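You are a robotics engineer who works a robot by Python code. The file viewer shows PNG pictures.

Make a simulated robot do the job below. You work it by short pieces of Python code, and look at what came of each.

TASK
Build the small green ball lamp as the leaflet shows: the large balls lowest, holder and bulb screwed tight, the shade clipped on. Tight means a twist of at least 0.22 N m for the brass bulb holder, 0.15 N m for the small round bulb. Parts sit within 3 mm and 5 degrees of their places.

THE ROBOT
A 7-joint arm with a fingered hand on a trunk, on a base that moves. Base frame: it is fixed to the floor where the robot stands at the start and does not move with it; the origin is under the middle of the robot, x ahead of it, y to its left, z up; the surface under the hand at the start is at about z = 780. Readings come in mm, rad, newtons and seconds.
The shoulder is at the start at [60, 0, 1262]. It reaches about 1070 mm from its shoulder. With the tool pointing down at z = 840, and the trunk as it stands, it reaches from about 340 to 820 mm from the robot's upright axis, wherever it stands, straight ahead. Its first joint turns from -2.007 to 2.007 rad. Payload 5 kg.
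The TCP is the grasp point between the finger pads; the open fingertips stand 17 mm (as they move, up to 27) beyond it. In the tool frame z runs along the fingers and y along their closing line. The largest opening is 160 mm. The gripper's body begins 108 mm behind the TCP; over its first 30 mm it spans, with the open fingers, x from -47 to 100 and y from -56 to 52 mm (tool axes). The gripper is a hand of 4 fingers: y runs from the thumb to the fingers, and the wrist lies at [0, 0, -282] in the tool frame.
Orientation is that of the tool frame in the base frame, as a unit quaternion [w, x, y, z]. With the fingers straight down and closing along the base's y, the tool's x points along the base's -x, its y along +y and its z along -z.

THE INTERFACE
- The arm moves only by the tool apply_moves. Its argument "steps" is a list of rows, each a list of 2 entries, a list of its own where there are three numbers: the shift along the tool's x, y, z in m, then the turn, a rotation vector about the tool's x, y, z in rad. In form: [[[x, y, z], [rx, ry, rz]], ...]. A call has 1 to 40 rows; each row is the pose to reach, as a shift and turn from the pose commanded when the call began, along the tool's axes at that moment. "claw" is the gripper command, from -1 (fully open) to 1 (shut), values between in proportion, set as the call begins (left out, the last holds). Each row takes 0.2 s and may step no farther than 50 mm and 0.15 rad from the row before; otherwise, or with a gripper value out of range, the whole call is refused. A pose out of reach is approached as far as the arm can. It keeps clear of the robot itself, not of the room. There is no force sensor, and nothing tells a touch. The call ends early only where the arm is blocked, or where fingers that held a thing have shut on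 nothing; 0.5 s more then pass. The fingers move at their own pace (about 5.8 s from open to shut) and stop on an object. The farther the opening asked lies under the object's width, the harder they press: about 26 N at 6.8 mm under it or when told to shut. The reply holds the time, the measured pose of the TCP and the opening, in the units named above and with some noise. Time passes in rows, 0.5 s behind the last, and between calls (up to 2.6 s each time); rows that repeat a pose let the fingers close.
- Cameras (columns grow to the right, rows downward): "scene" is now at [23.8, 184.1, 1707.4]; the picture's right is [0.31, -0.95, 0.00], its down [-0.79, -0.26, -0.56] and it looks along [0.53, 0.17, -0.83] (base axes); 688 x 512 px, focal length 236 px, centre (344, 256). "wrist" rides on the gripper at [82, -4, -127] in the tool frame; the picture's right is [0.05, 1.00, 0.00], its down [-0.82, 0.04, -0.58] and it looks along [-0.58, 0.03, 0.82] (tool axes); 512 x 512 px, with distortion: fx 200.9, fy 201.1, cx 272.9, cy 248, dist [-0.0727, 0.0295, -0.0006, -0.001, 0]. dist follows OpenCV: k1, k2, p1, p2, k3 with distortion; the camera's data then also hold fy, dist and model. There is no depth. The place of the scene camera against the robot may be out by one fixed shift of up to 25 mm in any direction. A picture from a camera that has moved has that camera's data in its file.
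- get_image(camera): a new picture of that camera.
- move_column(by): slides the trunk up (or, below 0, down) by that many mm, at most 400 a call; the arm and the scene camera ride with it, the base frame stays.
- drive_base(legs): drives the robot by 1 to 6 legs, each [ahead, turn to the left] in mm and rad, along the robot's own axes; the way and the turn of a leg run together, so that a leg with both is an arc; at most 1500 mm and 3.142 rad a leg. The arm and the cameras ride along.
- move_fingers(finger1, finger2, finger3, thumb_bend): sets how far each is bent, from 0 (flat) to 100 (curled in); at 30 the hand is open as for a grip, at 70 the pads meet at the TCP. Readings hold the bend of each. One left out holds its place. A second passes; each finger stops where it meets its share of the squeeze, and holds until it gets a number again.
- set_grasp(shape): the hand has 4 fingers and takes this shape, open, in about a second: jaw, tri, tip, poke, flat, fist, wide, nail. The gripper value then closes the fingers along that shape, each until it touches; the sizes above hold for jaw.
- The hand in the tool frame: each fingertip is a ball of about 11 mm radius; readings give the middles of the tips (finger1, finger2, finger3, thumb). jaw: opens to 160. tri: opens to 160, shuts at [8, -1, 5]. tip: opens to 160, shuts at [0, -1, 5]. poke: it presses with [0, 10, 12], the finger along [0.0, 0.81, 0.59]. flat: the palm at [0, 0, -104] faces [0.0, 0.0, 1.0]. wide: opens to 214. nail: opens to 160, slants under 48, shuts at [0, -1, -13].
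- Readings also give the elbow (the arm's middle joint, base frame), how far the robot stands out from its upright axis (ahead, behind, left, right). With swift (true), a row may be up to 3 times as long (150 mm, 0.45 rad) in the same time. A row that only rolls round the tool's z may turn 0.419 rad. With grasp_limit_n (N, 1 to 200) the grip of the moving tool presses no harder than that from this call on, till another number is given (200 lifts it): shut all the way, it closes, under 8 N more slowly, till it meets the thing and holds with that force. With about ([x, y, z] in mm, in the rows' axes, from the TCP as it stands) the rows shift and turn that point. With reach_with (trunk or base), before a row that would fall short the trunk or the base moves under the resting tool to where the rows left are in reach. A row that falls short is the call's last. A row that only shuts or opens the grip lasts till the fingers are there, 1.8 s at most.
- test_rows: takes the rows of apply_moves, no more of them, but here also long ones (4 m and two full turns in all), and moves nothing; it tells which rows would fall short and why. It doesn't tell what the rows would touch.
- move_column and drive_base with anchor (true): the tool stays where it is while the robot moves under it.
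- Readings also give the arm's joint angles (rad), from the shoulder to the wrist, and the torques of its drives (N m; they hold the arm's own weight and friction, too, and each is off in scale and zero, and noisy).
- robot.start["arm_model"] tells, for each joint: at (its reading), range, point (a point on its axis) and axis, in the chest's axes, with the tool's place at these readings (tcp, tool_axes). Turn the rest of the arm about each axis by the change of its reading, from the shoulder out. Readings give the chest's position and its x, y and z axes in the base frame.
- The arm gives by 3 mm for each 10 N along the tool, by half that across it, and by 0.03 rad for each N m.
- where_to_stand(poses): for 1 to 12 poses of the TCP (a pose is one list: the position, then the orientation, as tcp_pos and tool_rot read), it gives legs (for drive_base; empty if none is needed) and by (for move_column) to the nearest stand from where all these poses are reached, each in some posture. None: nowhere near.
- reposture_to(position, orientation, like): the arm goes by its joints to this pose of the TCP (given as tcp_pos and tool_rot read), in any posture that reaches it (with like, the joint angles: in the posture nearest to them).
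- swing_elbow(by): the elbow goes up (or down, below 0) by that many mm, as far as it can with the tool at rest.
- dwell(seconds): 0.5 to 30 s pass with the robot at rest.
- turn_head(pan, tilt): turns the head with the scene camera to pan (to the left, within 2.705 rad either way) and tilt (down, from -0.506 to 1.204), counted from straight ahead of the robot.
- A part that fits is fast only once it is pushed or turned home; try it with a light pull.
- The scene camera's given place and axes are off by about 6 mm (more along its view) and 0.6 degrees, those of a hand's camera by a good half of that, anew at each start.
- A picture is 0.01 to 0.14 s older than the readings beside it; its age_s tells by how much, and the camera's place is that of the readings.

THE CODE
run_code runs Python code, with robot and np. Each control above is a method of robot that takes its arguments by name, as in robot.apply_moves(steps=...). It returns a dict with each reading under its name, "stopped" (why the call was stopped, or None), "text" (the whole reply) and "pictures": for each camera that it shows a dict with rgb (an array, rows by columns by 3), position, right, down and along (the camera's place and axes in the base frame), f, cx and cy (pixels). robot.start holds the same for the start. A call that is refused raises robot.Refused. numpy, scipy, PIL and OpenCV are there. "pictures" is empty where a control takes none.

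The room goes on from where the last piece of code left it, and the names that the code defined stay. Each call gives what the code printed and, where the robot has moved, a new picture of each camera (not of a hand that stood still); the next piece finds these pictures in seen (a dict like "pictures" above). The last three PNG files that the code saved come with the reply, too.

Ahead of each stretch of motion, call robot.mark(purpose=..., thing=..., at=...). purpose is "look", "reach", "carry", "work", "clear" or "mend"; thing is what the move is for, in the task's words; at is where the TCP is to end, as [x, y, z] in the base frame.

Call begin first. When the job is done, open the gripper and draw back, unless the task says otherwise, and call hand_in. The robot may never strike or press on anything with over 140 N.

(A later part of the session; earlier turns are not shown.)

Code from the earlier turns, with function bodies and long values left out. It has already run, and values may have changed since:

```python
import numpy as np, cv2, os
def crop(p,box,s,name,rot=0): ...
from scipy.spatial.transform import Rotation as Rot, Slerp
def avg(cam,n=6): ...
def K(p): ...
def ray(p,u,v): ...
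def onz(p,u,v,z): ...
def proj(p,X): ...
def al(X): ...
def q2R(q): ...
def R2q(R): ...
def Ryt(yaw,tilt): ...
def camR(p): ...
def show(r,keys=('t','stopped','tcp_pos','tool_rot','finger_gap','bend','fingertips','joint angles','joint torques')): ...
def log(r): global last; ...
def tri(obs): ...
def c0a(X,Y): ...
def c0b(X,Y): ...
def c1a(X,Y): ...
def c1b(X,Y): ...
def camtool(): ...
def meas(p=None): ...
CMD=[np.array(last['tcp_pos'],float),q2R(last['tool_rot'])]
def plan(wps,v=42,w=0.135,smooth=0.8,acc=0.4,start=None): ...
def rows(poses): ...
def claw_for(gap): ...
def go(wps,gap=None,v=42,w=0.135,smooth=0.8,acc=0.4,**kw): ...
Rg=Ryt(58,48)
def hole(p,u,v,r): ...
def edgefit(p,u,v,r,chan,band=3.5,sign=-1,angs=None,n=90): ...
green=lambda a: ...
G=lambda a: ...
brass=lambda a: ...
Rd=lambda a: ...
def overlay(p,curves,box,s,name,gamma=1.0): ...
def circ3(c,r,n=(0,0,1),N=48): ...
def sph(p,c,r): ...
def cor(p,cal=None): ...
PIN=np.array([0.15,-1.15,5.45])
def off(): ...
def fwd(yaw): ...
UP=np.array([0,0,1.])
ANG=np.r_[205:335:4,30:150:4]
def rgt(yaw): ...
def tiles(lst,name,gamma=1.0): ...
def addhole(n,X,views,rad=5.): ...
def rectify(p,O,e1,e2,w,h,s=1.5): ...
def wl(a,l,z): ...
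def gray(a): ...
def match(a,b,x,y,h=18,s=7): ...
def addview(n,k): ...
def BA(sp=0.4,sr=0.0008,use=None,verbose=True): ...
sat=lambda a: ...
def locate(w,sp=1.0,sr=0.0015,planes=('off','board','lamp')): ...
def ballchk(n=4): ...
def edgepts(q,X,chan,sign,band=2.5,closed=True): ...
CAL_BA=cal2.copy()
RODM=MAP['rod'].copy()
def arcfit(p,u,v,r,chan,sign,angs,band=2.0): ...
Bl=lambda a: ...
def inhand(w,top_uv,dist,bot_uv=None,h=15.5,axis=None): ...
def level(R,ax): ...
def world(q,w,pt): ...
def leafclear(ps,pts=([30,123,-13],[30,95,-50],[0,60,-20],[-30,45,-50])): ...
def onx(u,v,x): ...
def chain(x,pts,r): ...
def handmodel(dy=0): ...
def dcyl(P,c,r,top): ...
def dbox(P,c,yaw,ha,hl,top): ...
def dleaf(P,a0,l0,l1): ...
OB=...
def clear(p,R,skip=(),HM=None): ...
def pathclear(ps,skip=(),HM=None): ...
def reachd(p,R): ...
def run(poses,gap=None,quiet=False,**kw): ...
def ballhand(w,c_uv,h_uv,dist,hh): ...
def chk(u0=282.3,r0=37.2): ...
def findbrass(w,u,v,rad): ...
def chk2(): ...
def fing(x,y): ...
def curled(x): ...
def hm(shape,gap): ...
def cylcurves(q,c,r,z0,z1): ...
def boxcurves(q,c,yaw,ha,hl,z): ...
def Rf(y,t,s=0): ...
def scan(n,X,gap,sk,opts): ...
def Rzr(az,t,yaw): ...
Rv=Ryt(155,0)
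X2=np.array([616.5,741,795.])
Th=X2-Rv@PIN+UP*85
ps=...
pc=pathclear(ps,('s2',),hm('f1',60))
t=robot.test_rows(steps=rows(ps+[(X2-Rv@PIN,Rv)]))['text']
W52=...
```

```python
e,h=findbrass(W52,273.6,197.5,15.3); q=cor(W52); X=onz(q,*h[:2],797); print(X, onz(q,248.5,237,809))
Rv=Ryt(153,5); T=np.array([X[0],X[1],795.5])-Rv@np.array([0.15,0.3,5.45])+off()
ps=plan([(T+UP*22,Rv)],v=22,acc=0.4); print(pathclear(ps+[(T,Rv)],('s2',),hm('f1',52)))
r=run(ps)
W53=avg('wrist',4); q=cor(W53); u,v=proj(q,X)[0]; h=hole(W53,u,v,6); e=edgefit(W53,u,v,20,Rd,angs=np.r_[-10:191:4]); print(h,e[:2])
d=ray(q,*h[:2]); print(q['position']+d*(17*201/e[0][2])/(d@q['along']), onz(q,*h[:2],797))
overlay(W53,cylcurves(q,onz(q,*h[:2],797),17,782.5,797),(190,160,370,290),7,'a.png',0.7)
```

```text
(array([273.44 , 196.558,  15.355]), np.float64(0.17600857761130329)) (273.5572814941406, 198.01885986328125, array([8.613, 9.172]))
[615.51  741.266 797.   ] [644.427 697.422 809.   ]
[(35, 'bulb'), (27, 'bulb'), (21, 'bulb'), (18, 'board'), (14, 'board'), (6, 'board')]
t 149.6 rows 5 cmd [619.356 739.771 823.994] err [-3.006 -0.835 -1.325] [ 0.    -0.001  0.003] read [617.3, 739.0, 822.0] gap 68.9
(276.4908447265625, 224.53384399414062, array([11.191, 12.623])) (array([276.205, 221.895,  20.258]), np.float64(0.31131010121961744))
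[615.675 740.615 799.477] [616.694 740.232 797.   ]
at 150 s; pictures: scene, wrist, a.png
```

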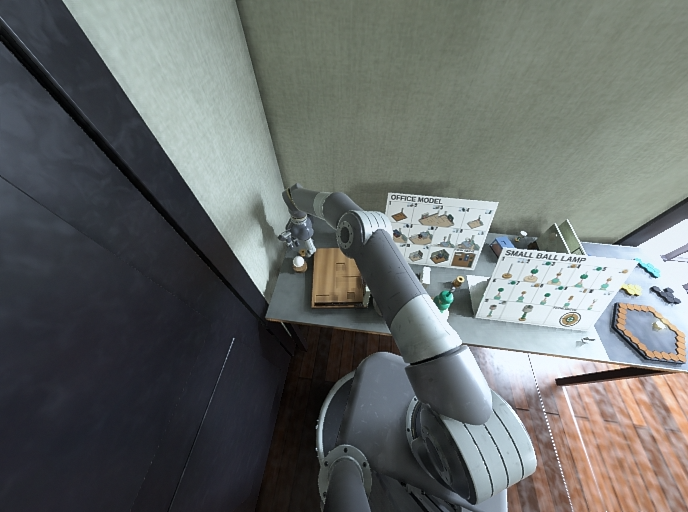

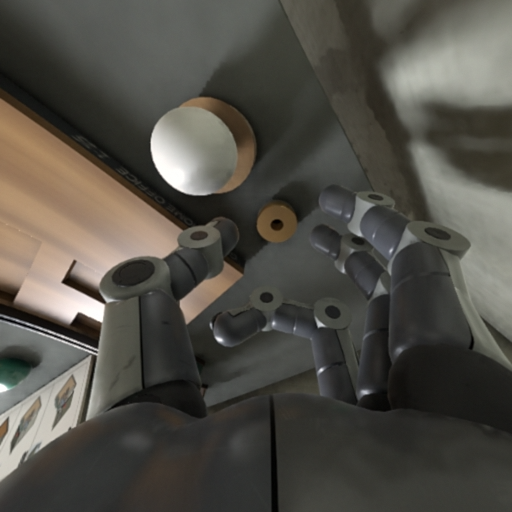

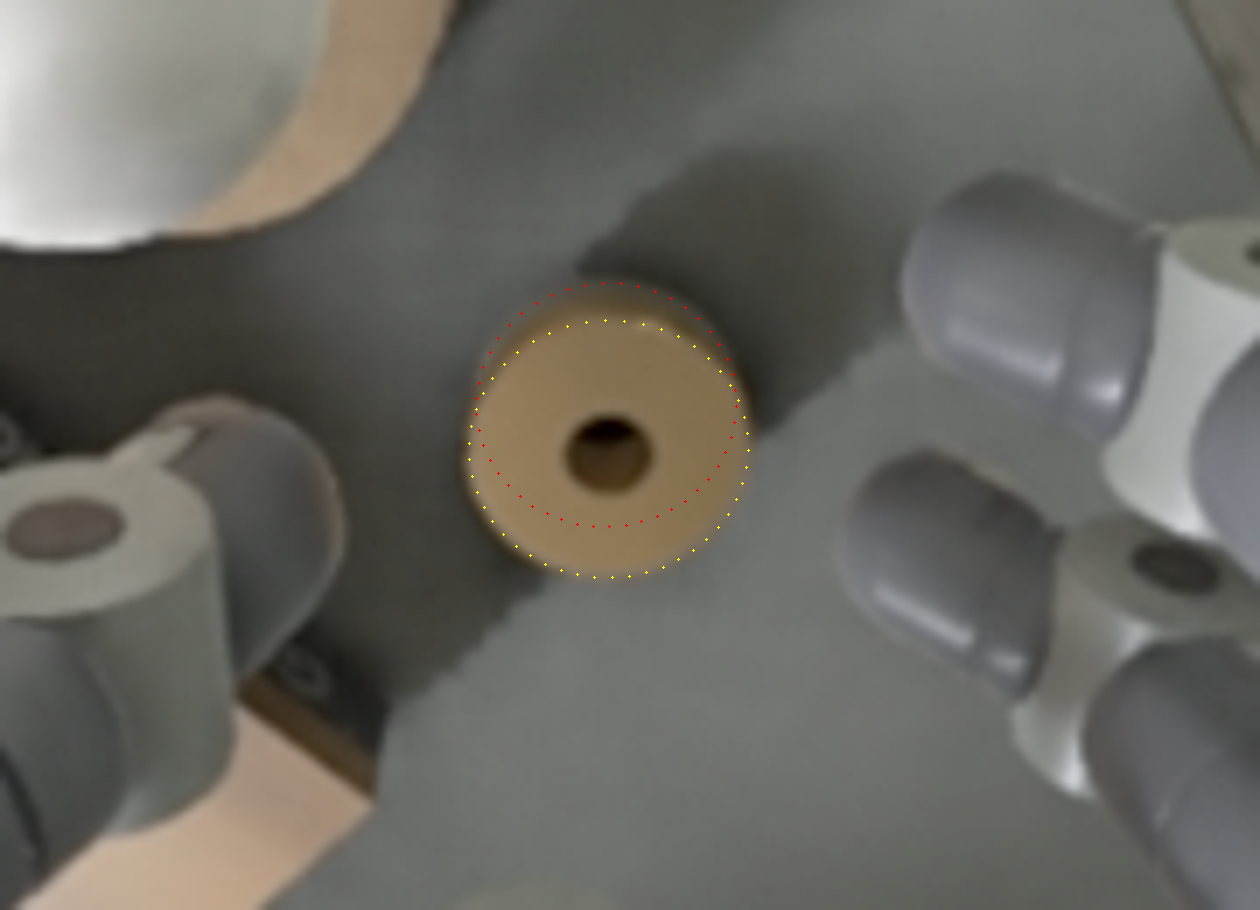

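```python
tq0=np.array(last['joint torques'])
T=np.array([616.1,740.5,796.3])-Rv@np.array([0.15,0.0,5.45])+off()
r=go([(T,Rv)],v=8,acc=0.5); print(tq0,r['joint torques'])
W54=avg('wrist',4); h=hole(W54,276,238,6.7); e=edgefit(W54,h[0],h[1]-2,22.5,Rd,angs=np.r_[-10:191:4]); print(h,e[:2])
if abs(h[0]-275.5)<3.5 and abs(h[1]-237.8)<2.3:
    r=log(robot.move_fingers(finger2=65,thumb_bend=64)); show(r,('bend','fingertips','joint torques'))
W55=avg('wrist',4); h=hole(W55,277,238,6.7); print(h)
tiles([(W54,277,237,50,6),(W55,277,237,50,6)],'a.png',0.7)
```

```text
t 150.6 rows 4 cmd [619.662 741.051 803.041] err [-3.437 -1.067 -2.387] [ 0.001 -0.003  0.004] read [615.7, 741.0, 802.1] gap 68.9
[  1.56 -53.74   6.64  -6.01   0.08  -0.11   0.08] [1.73, -54.31, 6.44, -6.06, 0.17, -0.08, 0.08]
(275.87994384765625, 236.43800354003906, array([12.345, 14.219])) (array([275.76 , 232.636,  22.846]), np.float64(0.3933025643660469))
bend : [56.0, 62.0, 100.0, 64.0]
fingertips : [[30.0, 39.5, 7.4], [0.0, 26.6, 8.2], [-30.3, -25.0, -53.3], [0.6, -25.8, 3.6]]
joint torques : [1.93, -52.9, 6.6, -5.8, 0.21, -0.12, 0.1]
(276.0325927734375, 235.9677276611328, array([12.241, 14.24 ]))
at 152 s; pictures: scene, wrist, a.png
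```

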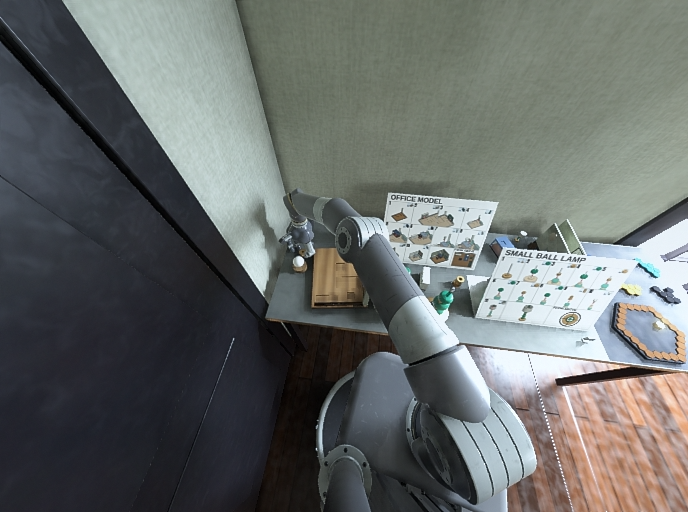

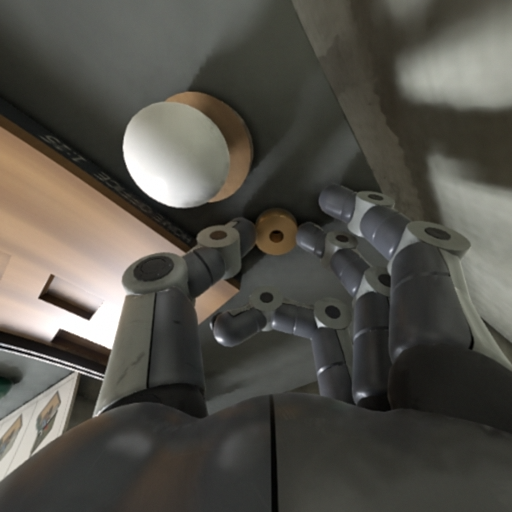

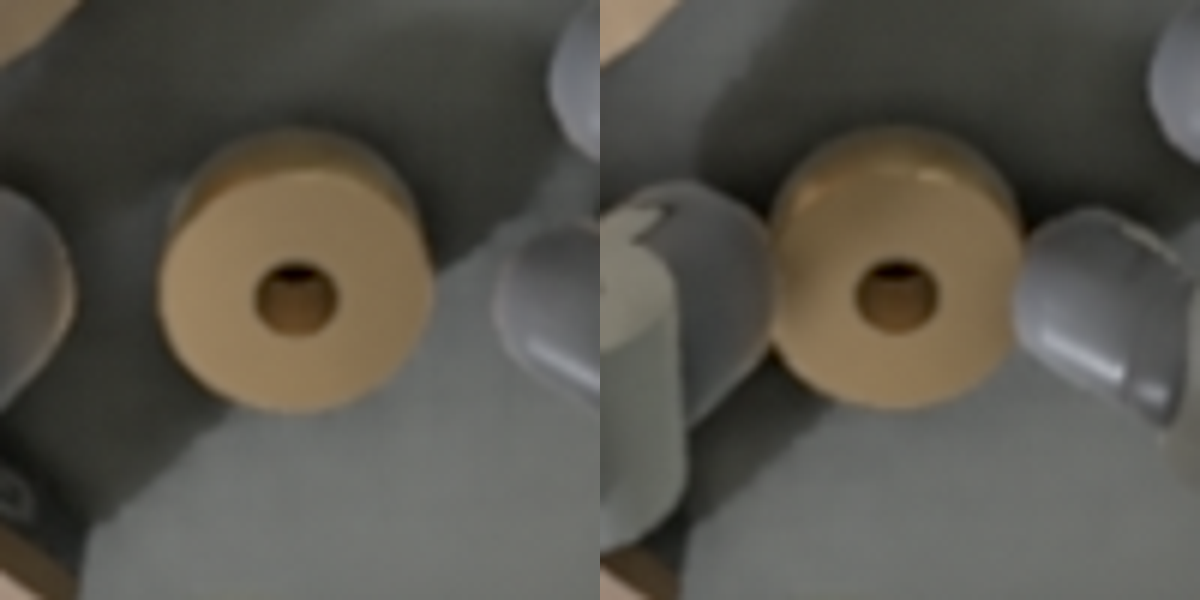

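```python
q=cor(W55,CAL_BA); print([np.linalg.norm(onz(q,*h[:2],z)-q['position']) for z in (797,798,799)])
robot.mark(purpose='carry',thing='spacer',at=[540,141,960])
r=go([(CMD[0]+UP*30+np.array([4,3,0]),Rv)],v=11,acc=0.45); show(r,('bend','fingertips'))
W56=avg('wrist',6); h56=hole(W56,276,236,6.7); print(h56)
tiles([(W55,277,234,30,10),(W56,277,234,30,10)],'a.png',0.6)
```

```text
[np.float64(152.9542608931777), np.float64(151.82855306139874), np.float64(150.70284522961975)]
t 153.3 rows 5 cmd [623.662 744.051 833.041] err [-3.243 -1.297 -2.334] [ 0.001 -0.003  0.002] read [621.2, 744.3, 830.7] gap 56.0
bend : [56.0, 62.0, 100.0, 64.0]
fingertips : [[30.0, 39.5, 7.4], [0.0, 26.6, 8.2], [-30.3, -25.0, -53.3], [-0.2, -24.6, 4.0]]
(277.4090576171875, 237.0454559326172, array([ 9.748, 13.313]))
at 153 s; pictures: scene, wrist, a.png
```

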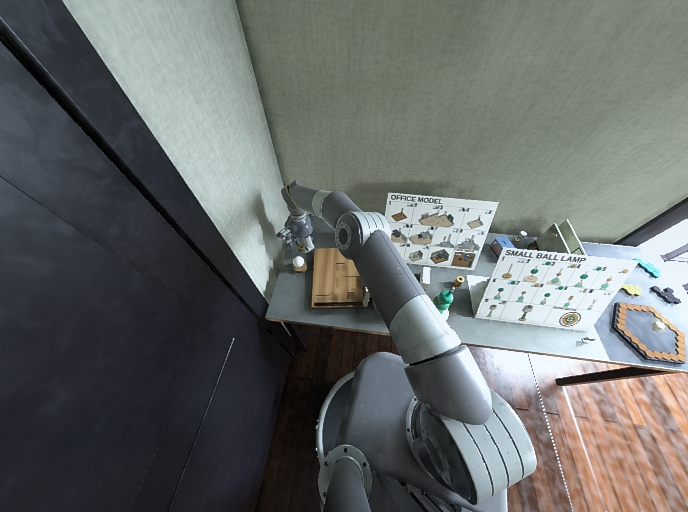

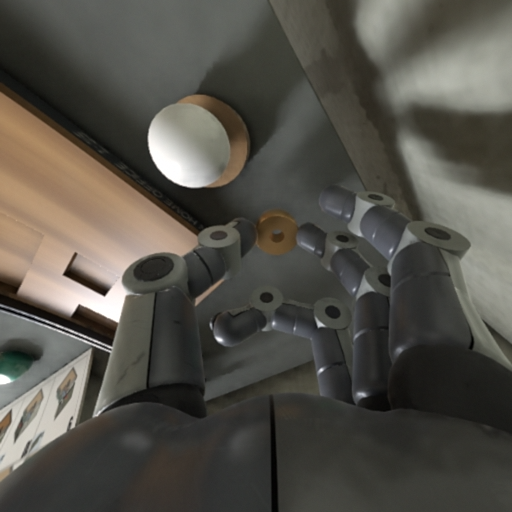

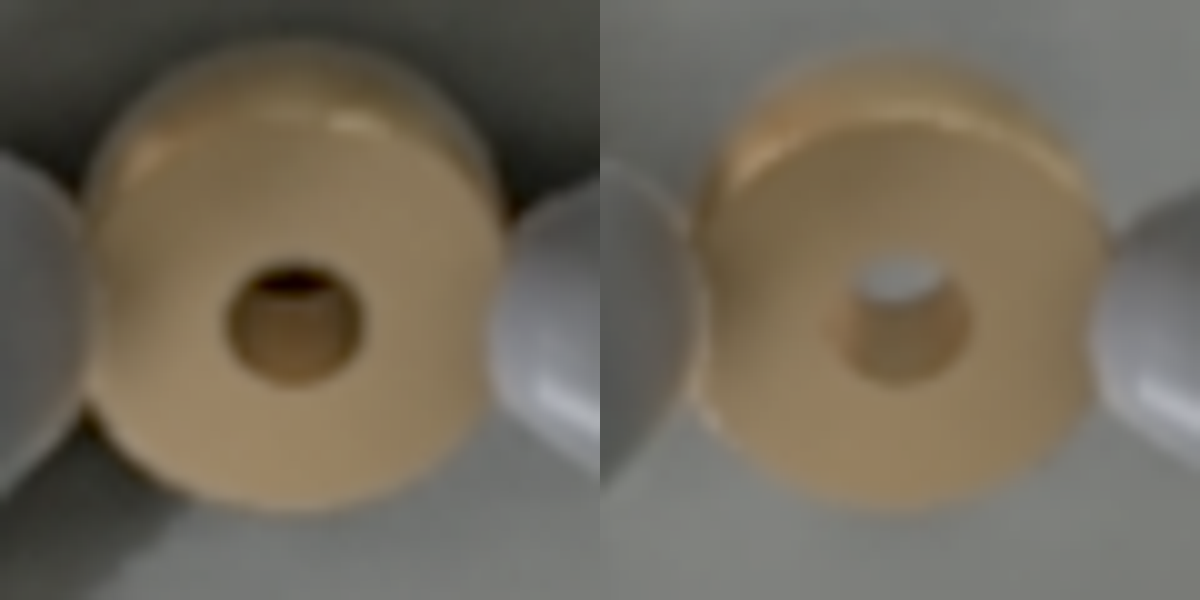

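```python
OB.pop('s2')
q=cor(W55,CAL_BA); top=q['position']+151.3*ray(q,276.03,235.97); buv=proj(q,top-UP*14.5)[0]+[0.3,0.7]; print(buv)
q=cor(W56,CAL_BA); top=q['position']+151.3*ray(q,276.4,235.9)
bt,ax=inhand(W56,(276.4,235.9),151.3,buv,h=14.5); print(bt,meas()[1]@ax)
Rl=level(Ryt(185,5),ax); T=RODM+UP*68-Rl@bt
ps=plan([(CMD[0]+UP*80+np.array([5,-10,0]),Rv),([600,560,1030],Ryt(162,5)),([560,300,1090],Ryt(178,5)),(T,Rl)],v=40,acc=0.22,smooth=0.6)
pc=pathclear(ps,(),hm('f1',40)); print(len(ps),pc); t=robot.test_rows(steps=rows(ps))['text']; print(t)
if min(pc)[0]>3 and t.startswith('every'):
    r=run(ps); show(r,('fingertips','joint angles','joint torques'))
    W57=avg('wrist',6); q=locate(W57,2,0.003)
    d=RODM-world(q,W57,bt); print('rod-bore',d)
    overlay(W57,[proj(q,circ3(RODM,3.8,N=24)),proj(q,circ3(world(q,W57,bt+14.5*ax),5.1,N=24))],(237,180,317,260),12,'a.png',0.7)
```

```text
[275.956 228.483]
[-0.353  1.676 17.173] [-0.042  0.022  0.999]
22 [(26, 'bulb'), (32, 'bulb'), (46, 'bulb'), (67, 'wallL'), (88, 'bulb'), (103, 'bulb'), (127, 'bulb'), (156, 'bulb'), (167, 'post'), (149, 'post'), (133, 'post'), (126, 'post'), (129, 'post'), (126, 'post'), (130, 'post'), (134, 'rod'), (105, 'rod'), (80, 'rod'), (68, 'rod'), (67, 'rod'), (69, 'rod'), (70, 'rod')]
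every row is in reach
fingertips at the last pose, as now bent (base frame): [[507.0, 175.0, 1081.0], [537.0, 164.0, 1076.0], [580.0, 117.0, 1133.0], [542.0, 114.0, 1080.0]]
t 158.2 rows 22 cmd [ 541.92   139.733 1086.425] err [-1.254 -2.939 -2.424] [ 0.004  0.006 -0.003] read [539.8, 138.0, 1084.8] gap 55.5
fingertips : [[30.0, 39.5, 7.4], [0.0, 26.6, 8.2], [-30.3, -25.0, -53.3], [-0.2, -24.6, 4.0]]
joint angles : [0.62, 0.262, 0.567, 2.121, -0.483, 1.107, -1.864]
joint torques : [0.96, -23.79, 3.89, -5.88, -0.07, 0.29, 0.06]
locate n 58 d [0.544 1.605 1.346] [-1.603 -1.039 -0.207] rms 0.38
rod-bore [  0.643   1.512 -66.984]
at 158 s; pictures: scene, wrist, a.png
```

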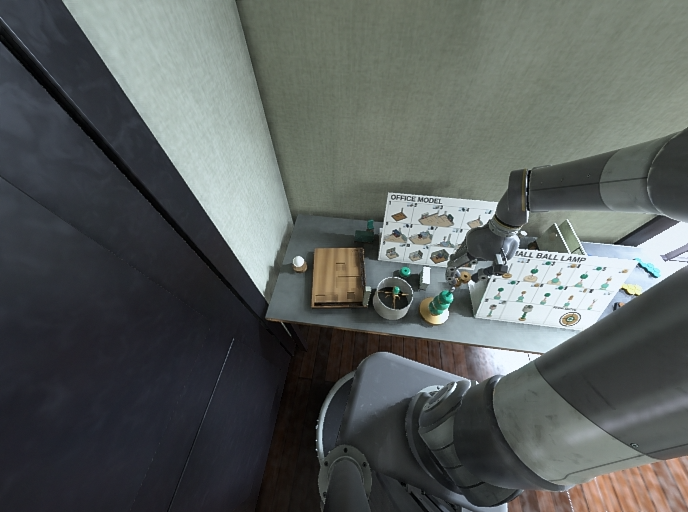

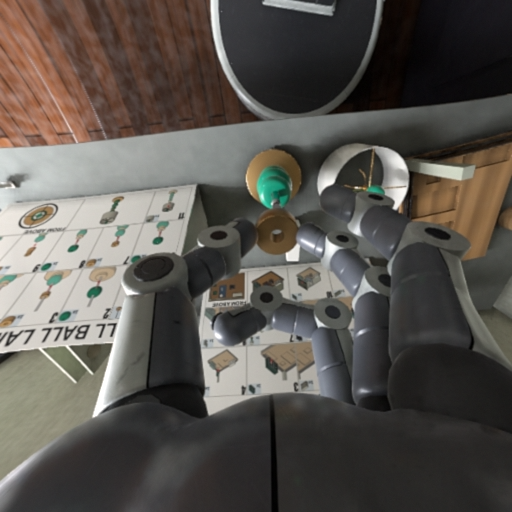

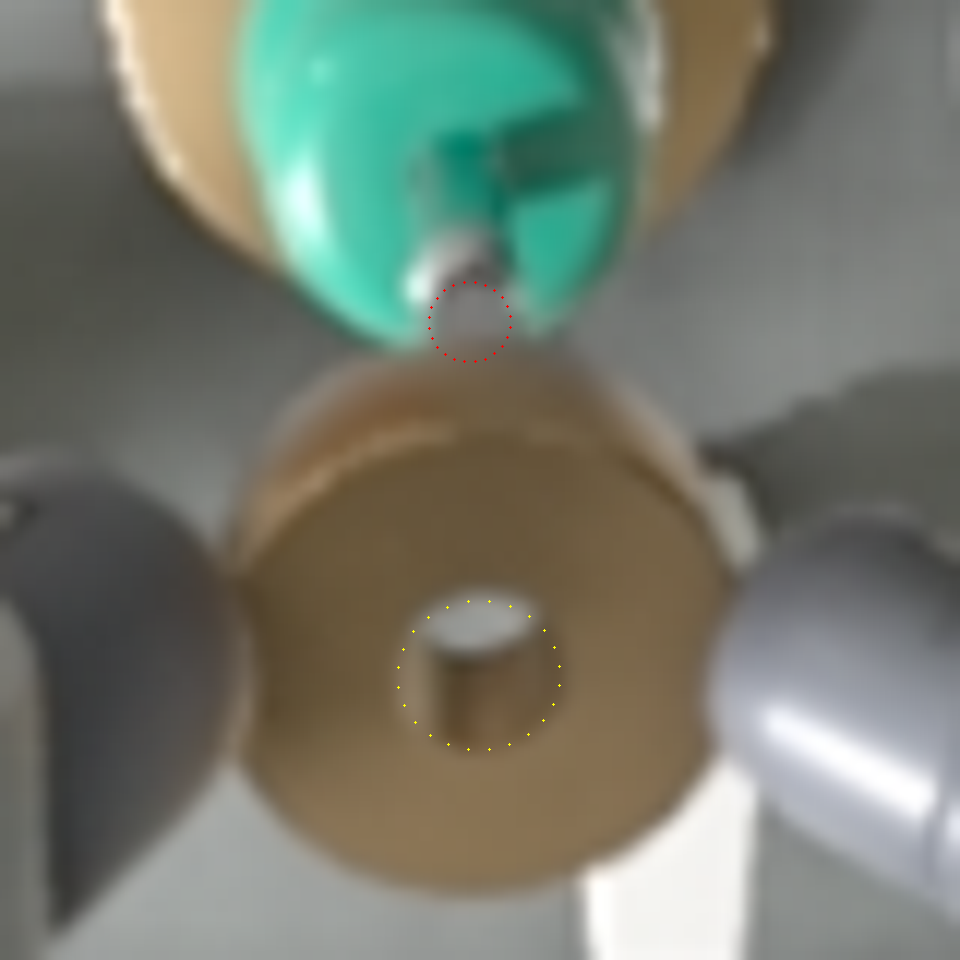

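```python
T=CMD[0]+np.array([d[0],d[1],0])
r=go([(T-UP*20,Rl),(T-UP*62,Rl)],v=16,acc=0.3,smooth=0.4)
W58=avg('wrist',6); q=locate(W58,2,0.003); d=RODM-world(q,W58,bt); print('rod-bore',d)
def ovs(w,q): overlay(w,[proj(q,circ3(RODM,3.8,N=24)),proj(q,circ3(world(q,w,bt+14.5*ax),5.1,N=24)),proj(q,circ3(world(q,w,bt),5.1,N=24)),proj(q,circ3(world(q,w,bt),17)),proj(q,circ3(RODM-UP*58.5,5,N=24))],(237,180,317,260),12,'a.png',0.7)
ovs(W58,q); show(r,('joint torques',))
```

```text
t 160.0 rows 7 cmd [ 542.563  141.246 1024.425] err [ 0.277 -2.303 -3.586] [ 0.003  0.007 -0.004] read [542.1, 141.0, 1021.1] gap 55.5
locate n 41 d [0.431 1.381 0.459] [-1.525 -1.39   0.661] rms 0.12
rod-bore [-1.446 -0.461 -2.957]
joint torques : [1.14, -28.03, 5.49, -4.71, 0.12, 0.2, 0.09]
at 160 s; pictures: scene, wrist, a.png
```

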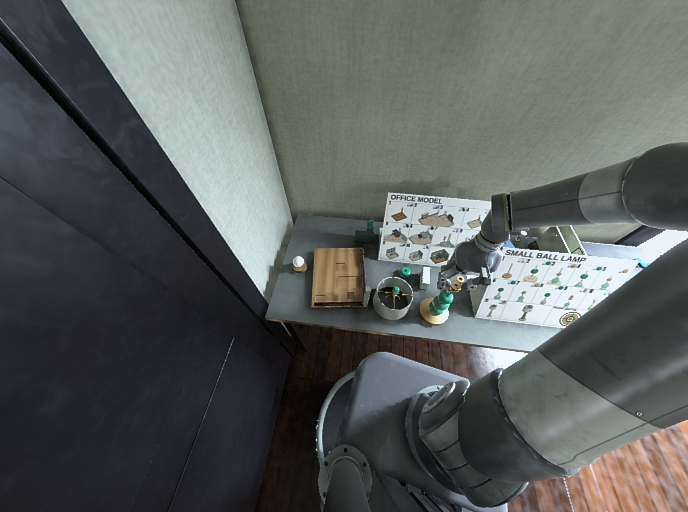

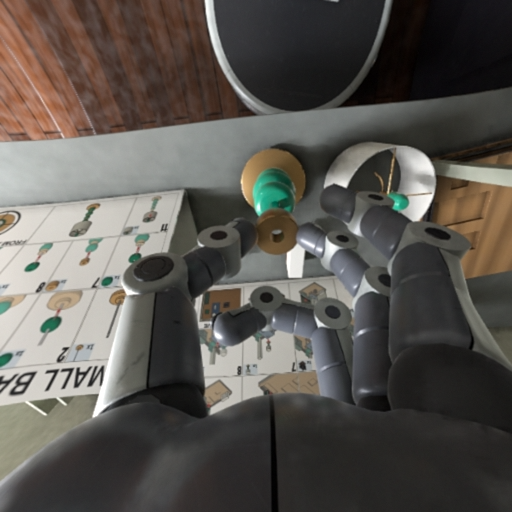

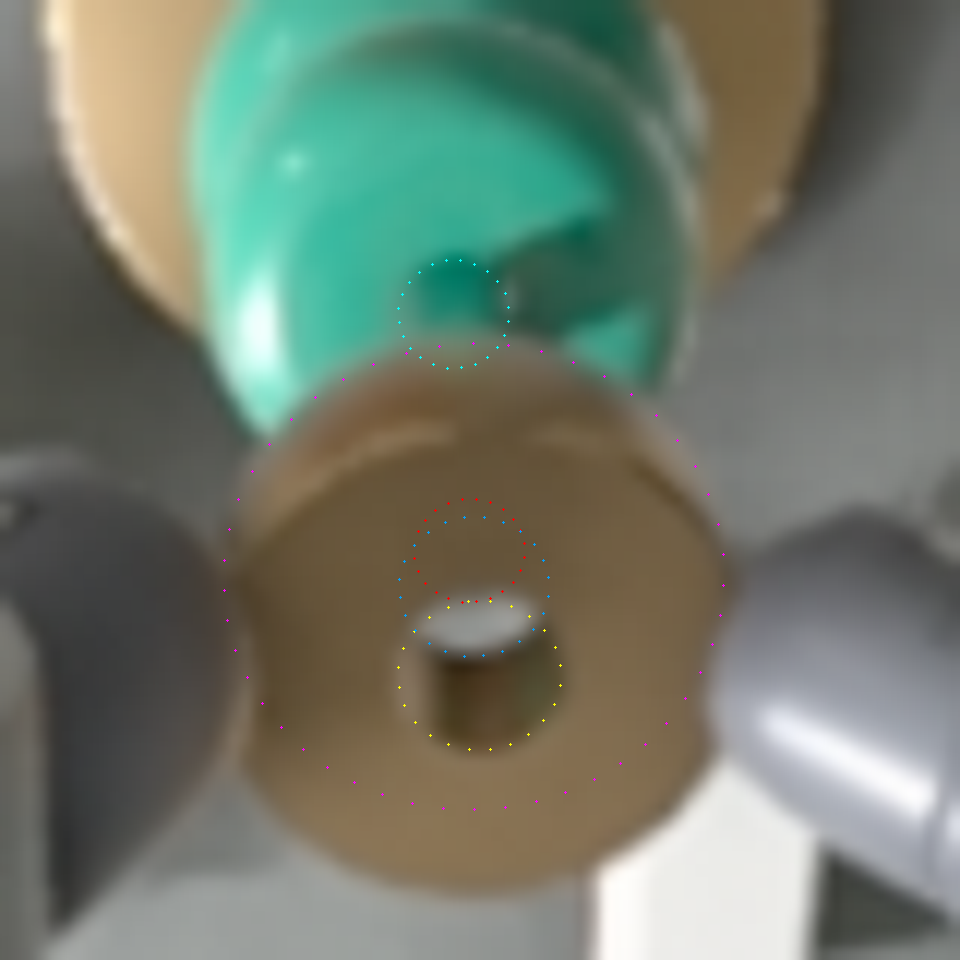

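```python
T=CMD[0]+np.array([-0.9,-0.35,0])
r=go([(T-UP*1.5,Rl),(T-UP*13,Rl)],v=3,smooth=0.3,acc=0.6); show(r,('fingertips','joint torques'))
W59=avg('wrist',4); q=locate(W59,2,0.003); d=RODM-world(q,W59,bt); print('rod-bore',d); ovs(W59,q)
```

```text
t 161.4 rows 6 cmd [ 541.663  140.896 1011.425] err [-0.639 -2.142 -2.237] [ 0.002  0.004 -0.003] read [539.9, 141.1, 1010.1] gap 55.5
fingertips : [[30.0, 39.5, 7.4], [0.0, 26.6, 8.2], [-30.3, -25.0, -53.3], [-0.2, -24.6, 4.0]]
joint torques : [2.09, -27.58, 4.77, -4.36, -0.02, 0.33, 0.06]
locate n 43 d [0.373 1.038 0.854] [-0.644 -0.83   0.099] rms 0.6
rod-bore [ 0.469 -0.012  8.327]
at 161 s; pictures: scene, wrist, a.png
```

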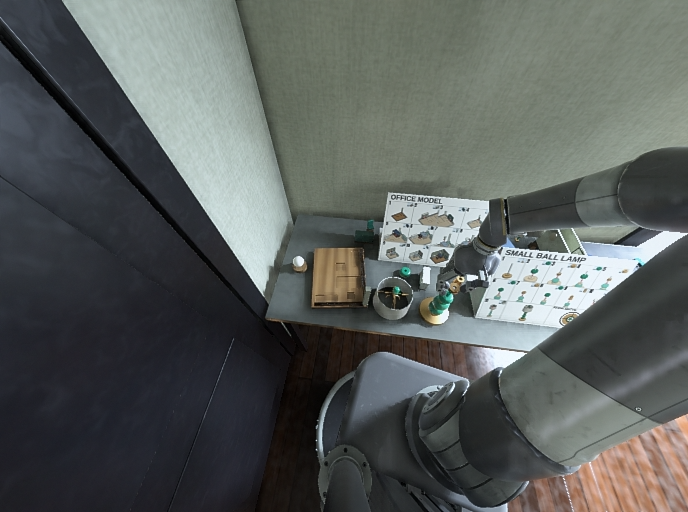

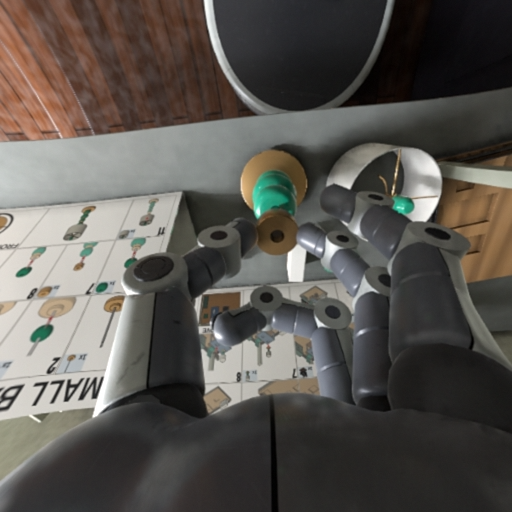

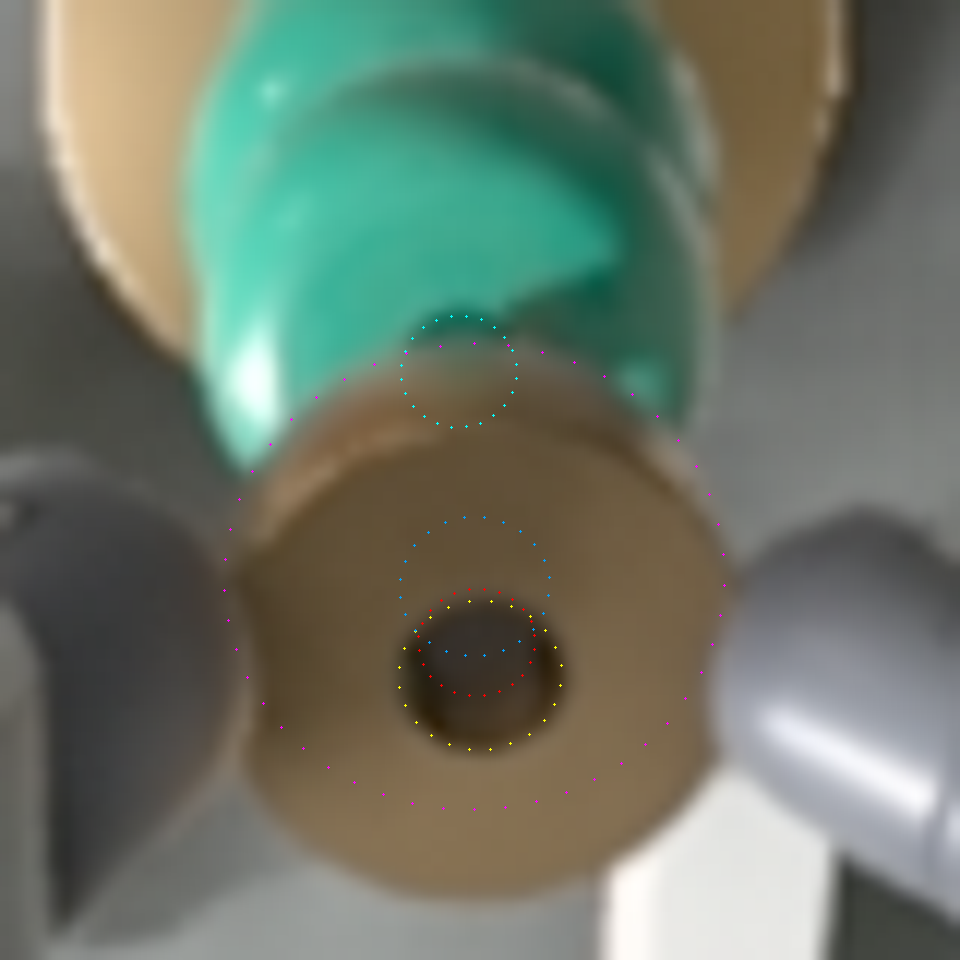

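```python
T=CMD[0]+np.array([0.3,0,0])
r=go([(T-UP*49.5,Rl)],v=9,acc=0.25); show(r,('fingertips','joint torques'))
W60=avg('wrist',3); q=locate(W60,2,0.003); print(RODM-world(q,W60,bt))
robot.mark(purpose='clear',thing='spacer',at=CMD[0].tolist())
r=log(robot.move_fingers(finger2=54.5,thumb_bend=55)); show(r,('bend','fingertips','joint torques'))
W61=avg('wrist',4)
tiles([(W60,278,238,40,8),(W61,278,238,40,8)],'b.png',0.7)
STACK=943
X3=np.array([672,281.5,796.5]); HM=hm('f1',60)
res=[]
for y in range(206,230,2):
    for t in range(6,22,2):
        R=Ryt(y,t); p=X3-R@PIN; res.append((min(clear(p+UP*dz,R,('b3',),HM)[0] for dz in (0,15,30,50)),y,t))
res.sort(reverse=True); print(res[:8])
y3,t3=res[0][1:]; R3=Ryt(y3,t3); Th=X3-R3@PIN+UP*95
ps=plan([(CMD[0]+UP*85,Rl),([610,215,1040],Ryt(205,10)),(Th+UP*50,R3),(Th,R3)],v=36,acc=0.35,smooth=0.6)
pc=pathclear(ps,('b3',),HM); print(len(ps),pc)
t=robot.test_rows(steps=rows(ps+[(X3-R3@PIN,R3)]))['text']; print(t)
if min(pc)[0]>5 and t.startswith('every'):
    robot.mark(purpose='reach',thing='small ball',at=(X3-R3@PIN).tolist())
    r=run(ps); show(r,('joint angles','bend','fingertips'))
    W62=avg('wrist',4); q=cor(W62)
    overlay(W62,cylcurves(q,(523,301),66,782,885)+[boxcurves(q,(659.5,200),5,38,13,850),sph(q,X3,24)],(100,80,440,330),4,'a.png',0.8)
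```

```text
t 163.5 rows 9 cmd [541.963 140.896 961.925] err [-1.973 -2.002 -0.449] [ 0.005  0.003 -0.003] read [540.8, 139.1, 960.9] gap 55.4
fingertips : [[30.0, 39.5, 7.4], [0.3, 26.8, 8.3], [-30.3, -25.0, -53.3], [-0.2, -24.6, 4.0]]
joint torques : [1.89, -27.16, 4.48, -2.7, -0.01, 0.52, -0.03]
locate n 32 d [ 1.438  0.664 -0.578] [-1.643 -2.098 -1.087] rms 0.12
[ 0.212  0.405 57.405]
bend : [56.0, 54.0, 100.0, 55.0]
fingertips : [[30.0, 39.5, 7.4], [0.6, 42.1, 7.1], [-30.3, -25.0, -53.3], [0.2, -44.2, 4.2]]
joint torques : [1.4, -29.27, 5.52, -3.75, 0.04, 0.3, 0.0]
[((12, 'wbox'), 212, 16), ((12, 'shade'), 214, 16), ((11, 'wbox'), 212, 14), ((11, 'shade'), 214, 14), ((11, 'leafO'), 216, 18), ((11, 'leafO'), 214, 18), ((11, 'leafO'), 212, 18), ((11, 'leafO'), 210, 18)]
13 [(15, 'stack'), (24, 'rod'), (28, 'rod'), (33, 'rod'), (41, 'rod'), (62, 'rod'), (85, 'rod'), (93, 'knob'), (80, 'knob'), (67, 'shade'), (45, 'shade'), (30, 'shade'), (24, 'shade')]
every row is in reach
fingertips at the last pose, as now bent (base frame): [[624.0, 300.0, 801.0], [647.0, 317.0, 793.0], [721.0, 285.0, 842.0], [693.0, 245.0, 796.0]]
t 167.5 rows 13 cmd [672.787 283.348 896.698] err [-2.859 -2.952 -0.982] [-0.001  0.004  0.003] read [670.2, 281.6, 894.2] gap 72.1
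joint angles : [0.126, 0.988, 0.494, 1.546, -0.915, 1.232, -1.834]
bend : [56.0, 54.0, 100.0, 55.0]
fingertips : [[30.0, 39.5, 7.4], [0.6, 42.1, 7.1], [-30.3, -25.0, -53.3], [0.2, -42.9, 3.5]]
at 167 s; pictures: scene, wrist, b.png, a.png
```

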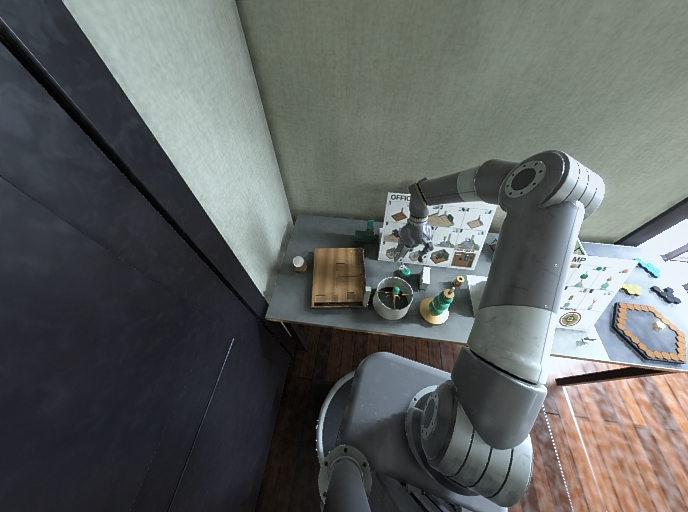

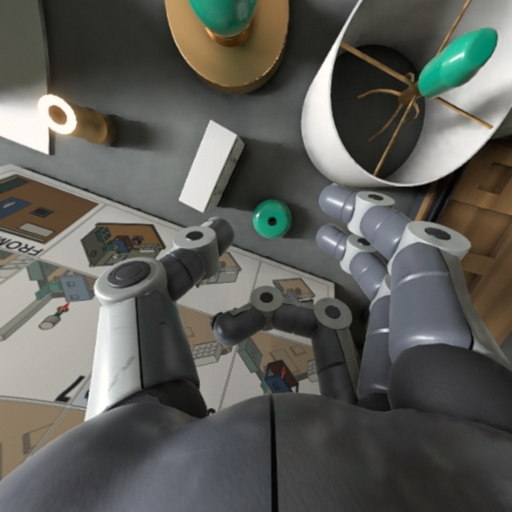

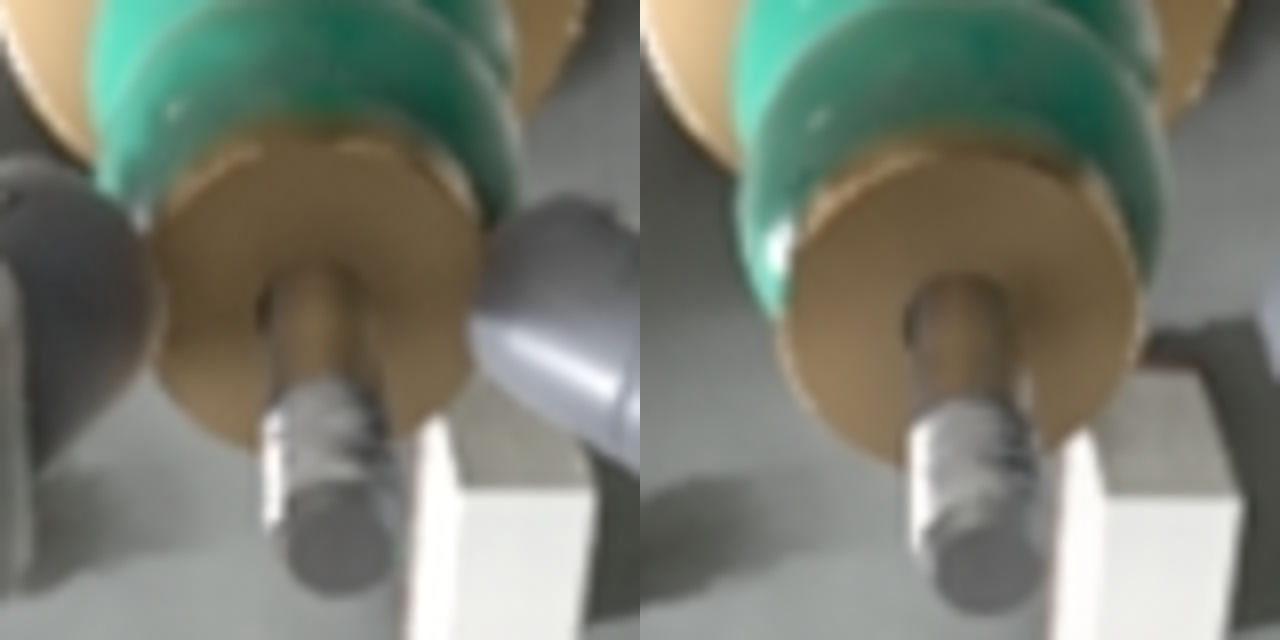

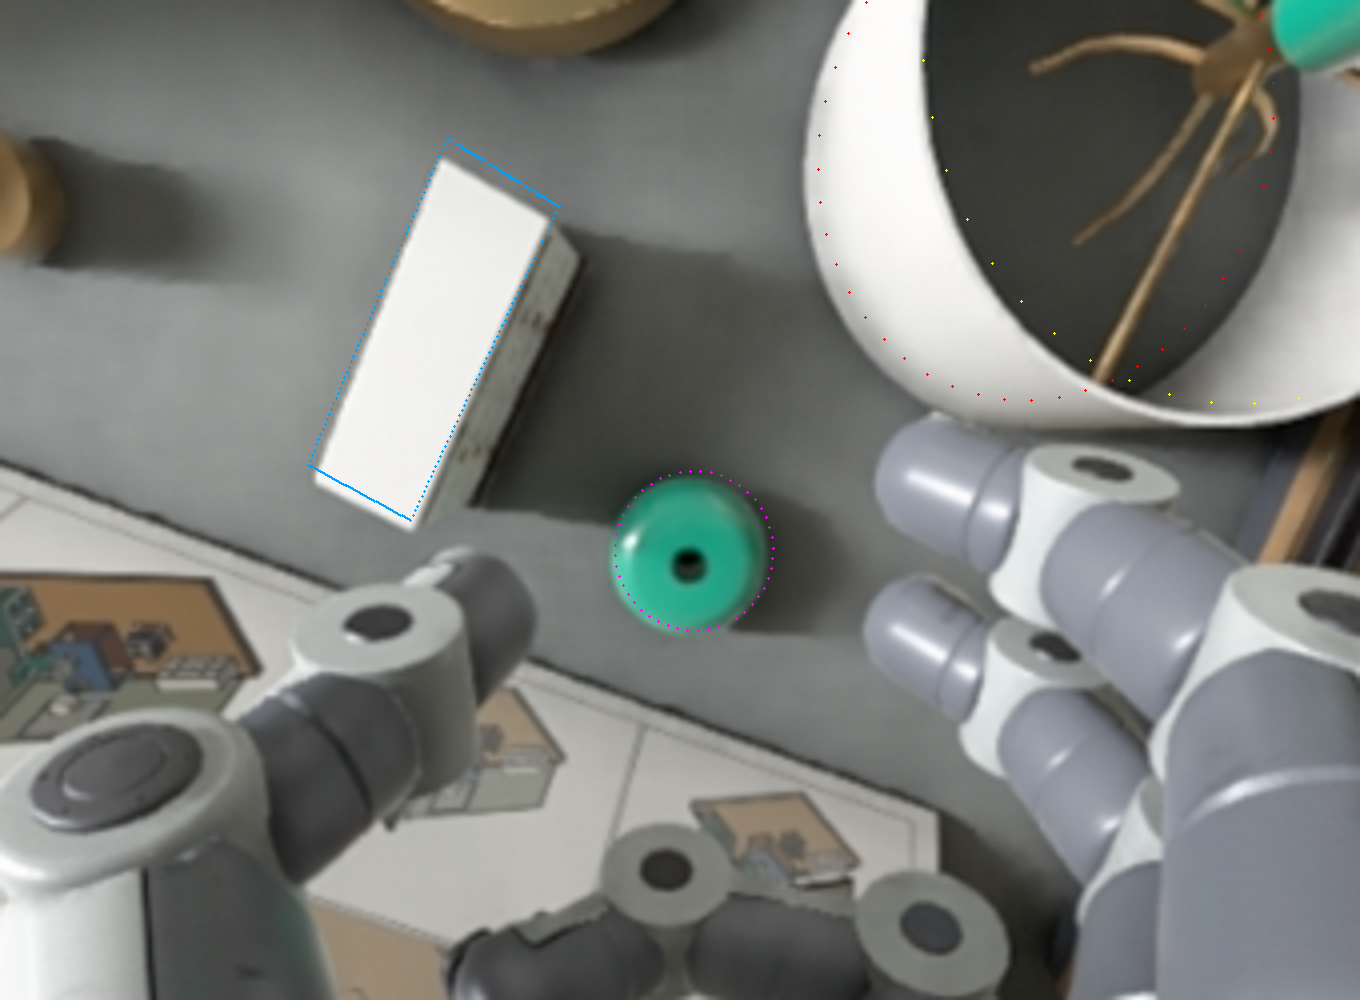

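```python
h=hole(W62,271.7,221,4.5); X=onz(q,*h[:2],811); print(h,X)
T=np.array([X[0],X[1],797])-R3@np.array([0.15,0.3,5.45])+off()
r=go([(T+UP*28,R3)],v=18,acc=0.4); show(r,('joint torques',))
W63=avg('wrist',4); q=cor(W63); h=hole(W63,*proj(q,X)[0],6.2); Xb=onz(q,*h[:2],811); print(h,Xb)
T=np.array([Xb[0],Xb[1],797])-R3@np.array([0.15,0.3,5.45])+off()
if np.linalg.norm(Xb-X)<4:
    r=go([(T,R3)],v=10,acc=0.5); show(r,('joint torques',))
W64=avg('wrist',4); q=cor(W64); h64=hole(W64,*proj(q,Xb)[0],7.5); print(h64,onz(q,*h64[:2],811),meas()[1].T@(onz(q,*h64[:2],811)-UP*14.3-meas()[0]))
crop(W64,(150,150,400,330),5,'a.png')
```

```text
(271.7869567871094, 221.13742065429688, array([8.644, 8.749])) [674.311 280.993 811.   ]
t 169.0 rows 6 cmd [678.725 284.563 831.179] err [-2.681 -2.518 -1.717] [-0.001  0.005  0.004] read [676.7, 284.0, 828.6] gap 72.1
joint torques : [1.95, -45.65, 8.23, -3.74, 0.0, 0.43, 0.07]
(275.9044189453125, 228.2541046142578, array([11.25 , 12.867])) [672.701 280.554 811.   ]
t 170.0 rows 4 cmd [676.937 283.69  803.915] err [-0.134 -2.345 -1.195] [-0.001  0.003  0.004] read [675.7, 282.6, 801.2] gap 72.1
joint torques : [1.47, -45.98, 8.04, -3.51, 0.01, 0.47, 0.07]
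(277.51544189453125, 239.38467407226562, array([14.543, 15.187])) [674.591 281.025 811.   ] [0.283 0.9   6.352]
at 170 s; pictures: scene, wrist, a.png
```

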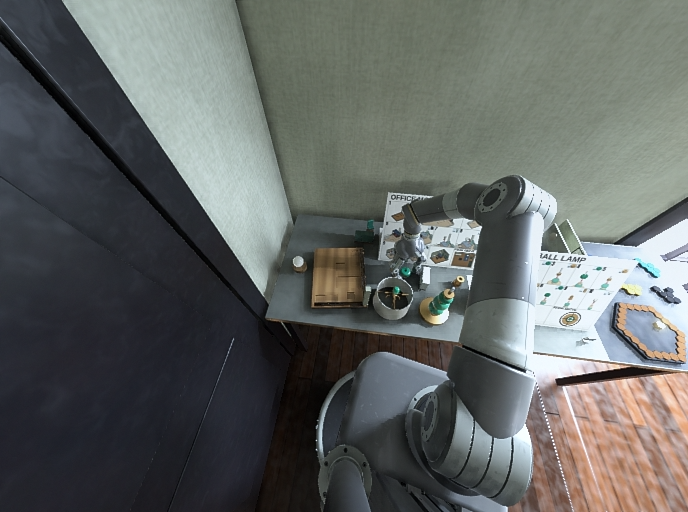

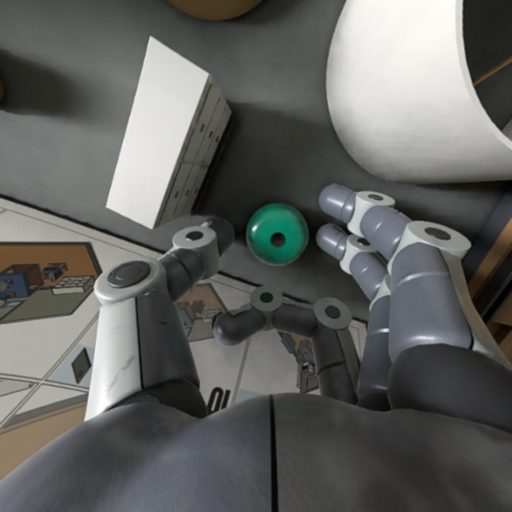

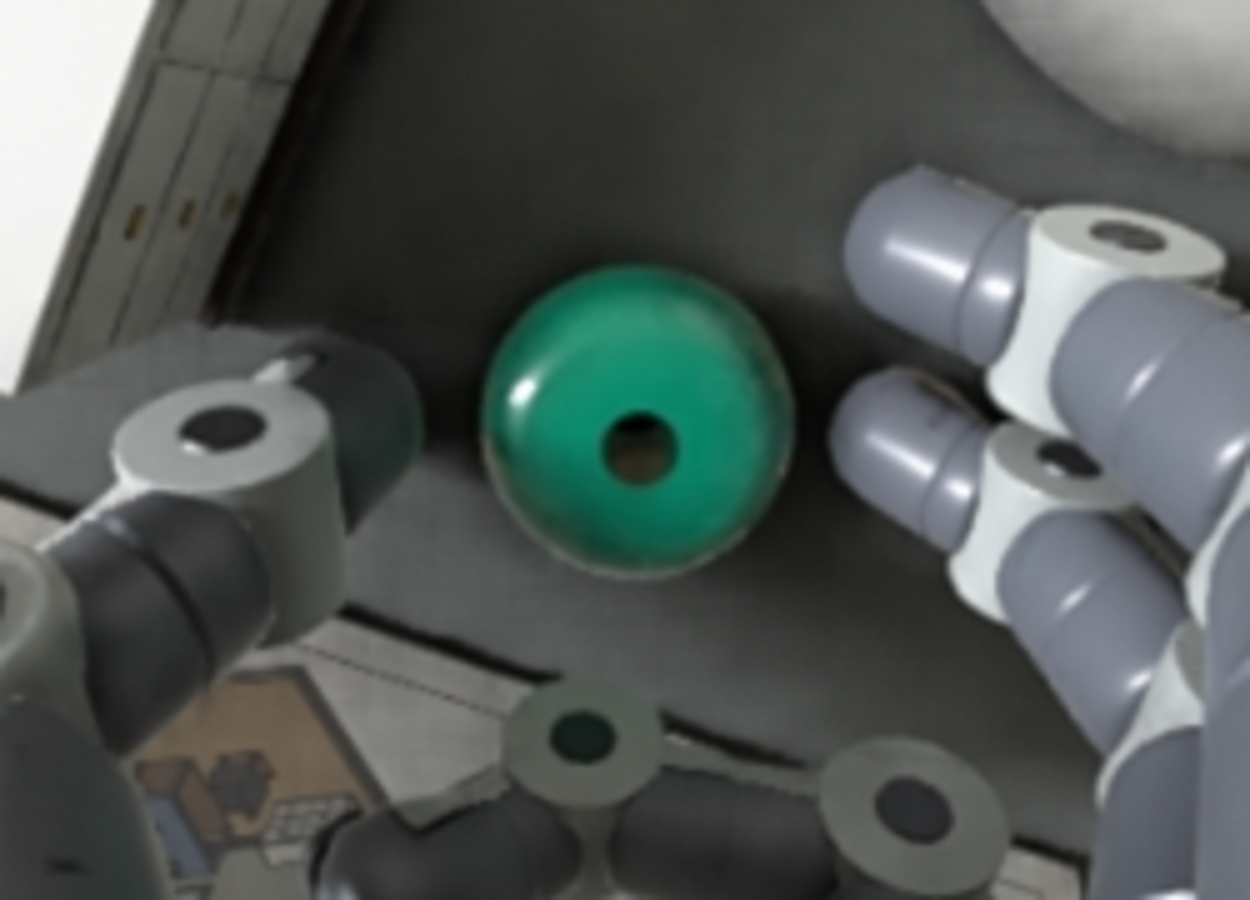

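```python
e64=edgefit(W64,277,233.8,31.5,G,angs=ANG); print(e64[:2])
r=log(robot.move_fingers(finger2=62,thumb_bend=61)); show(r,('bend','fingertips','joint torques'))
W65=avg('wrist',4); h65=hole(W65,277,239.4,7.5); e65=edgefit(W65,277,233.8,31.5,G,angs=ANG); print(h65,e65[:2])
ballhand(W64,e64[0][:2],h64[:2],155,14.3); bt,ax=ballhand(W65,e65[0][:2],h65[:2],155,14.3)
tiles([(W64,277,235,40,8),(W65,277,235,40,8)],'a.png',0.7)
```

```text
(array([276.907, 234.025,  31.347]), np.float64(0.17300643005122293))
bend : [56.0, 59.0, 100.0, 61.0]
fingertips : [[30.0, 39.5, 7.4], [0.3, 32.6, 7.3], [-30.3, -25.0, -53.3], [0.0, -30.9, 4.9]]
joint torques : [0.79, -43.95, 8.47, -3.52, 0.21, 0.47, 0.07]
(276.9340515136719, 239.1798095703125, array([14.538, 15.034])) (array([276.304, 233.887,  31.316]), np.float64(0.16000686989104582))
tilt fwd,right [ 0.225 -0.256]
tilt fwd,right [0.431 0.037]
at 171 s; pictures: scene, wrist, a.png
```

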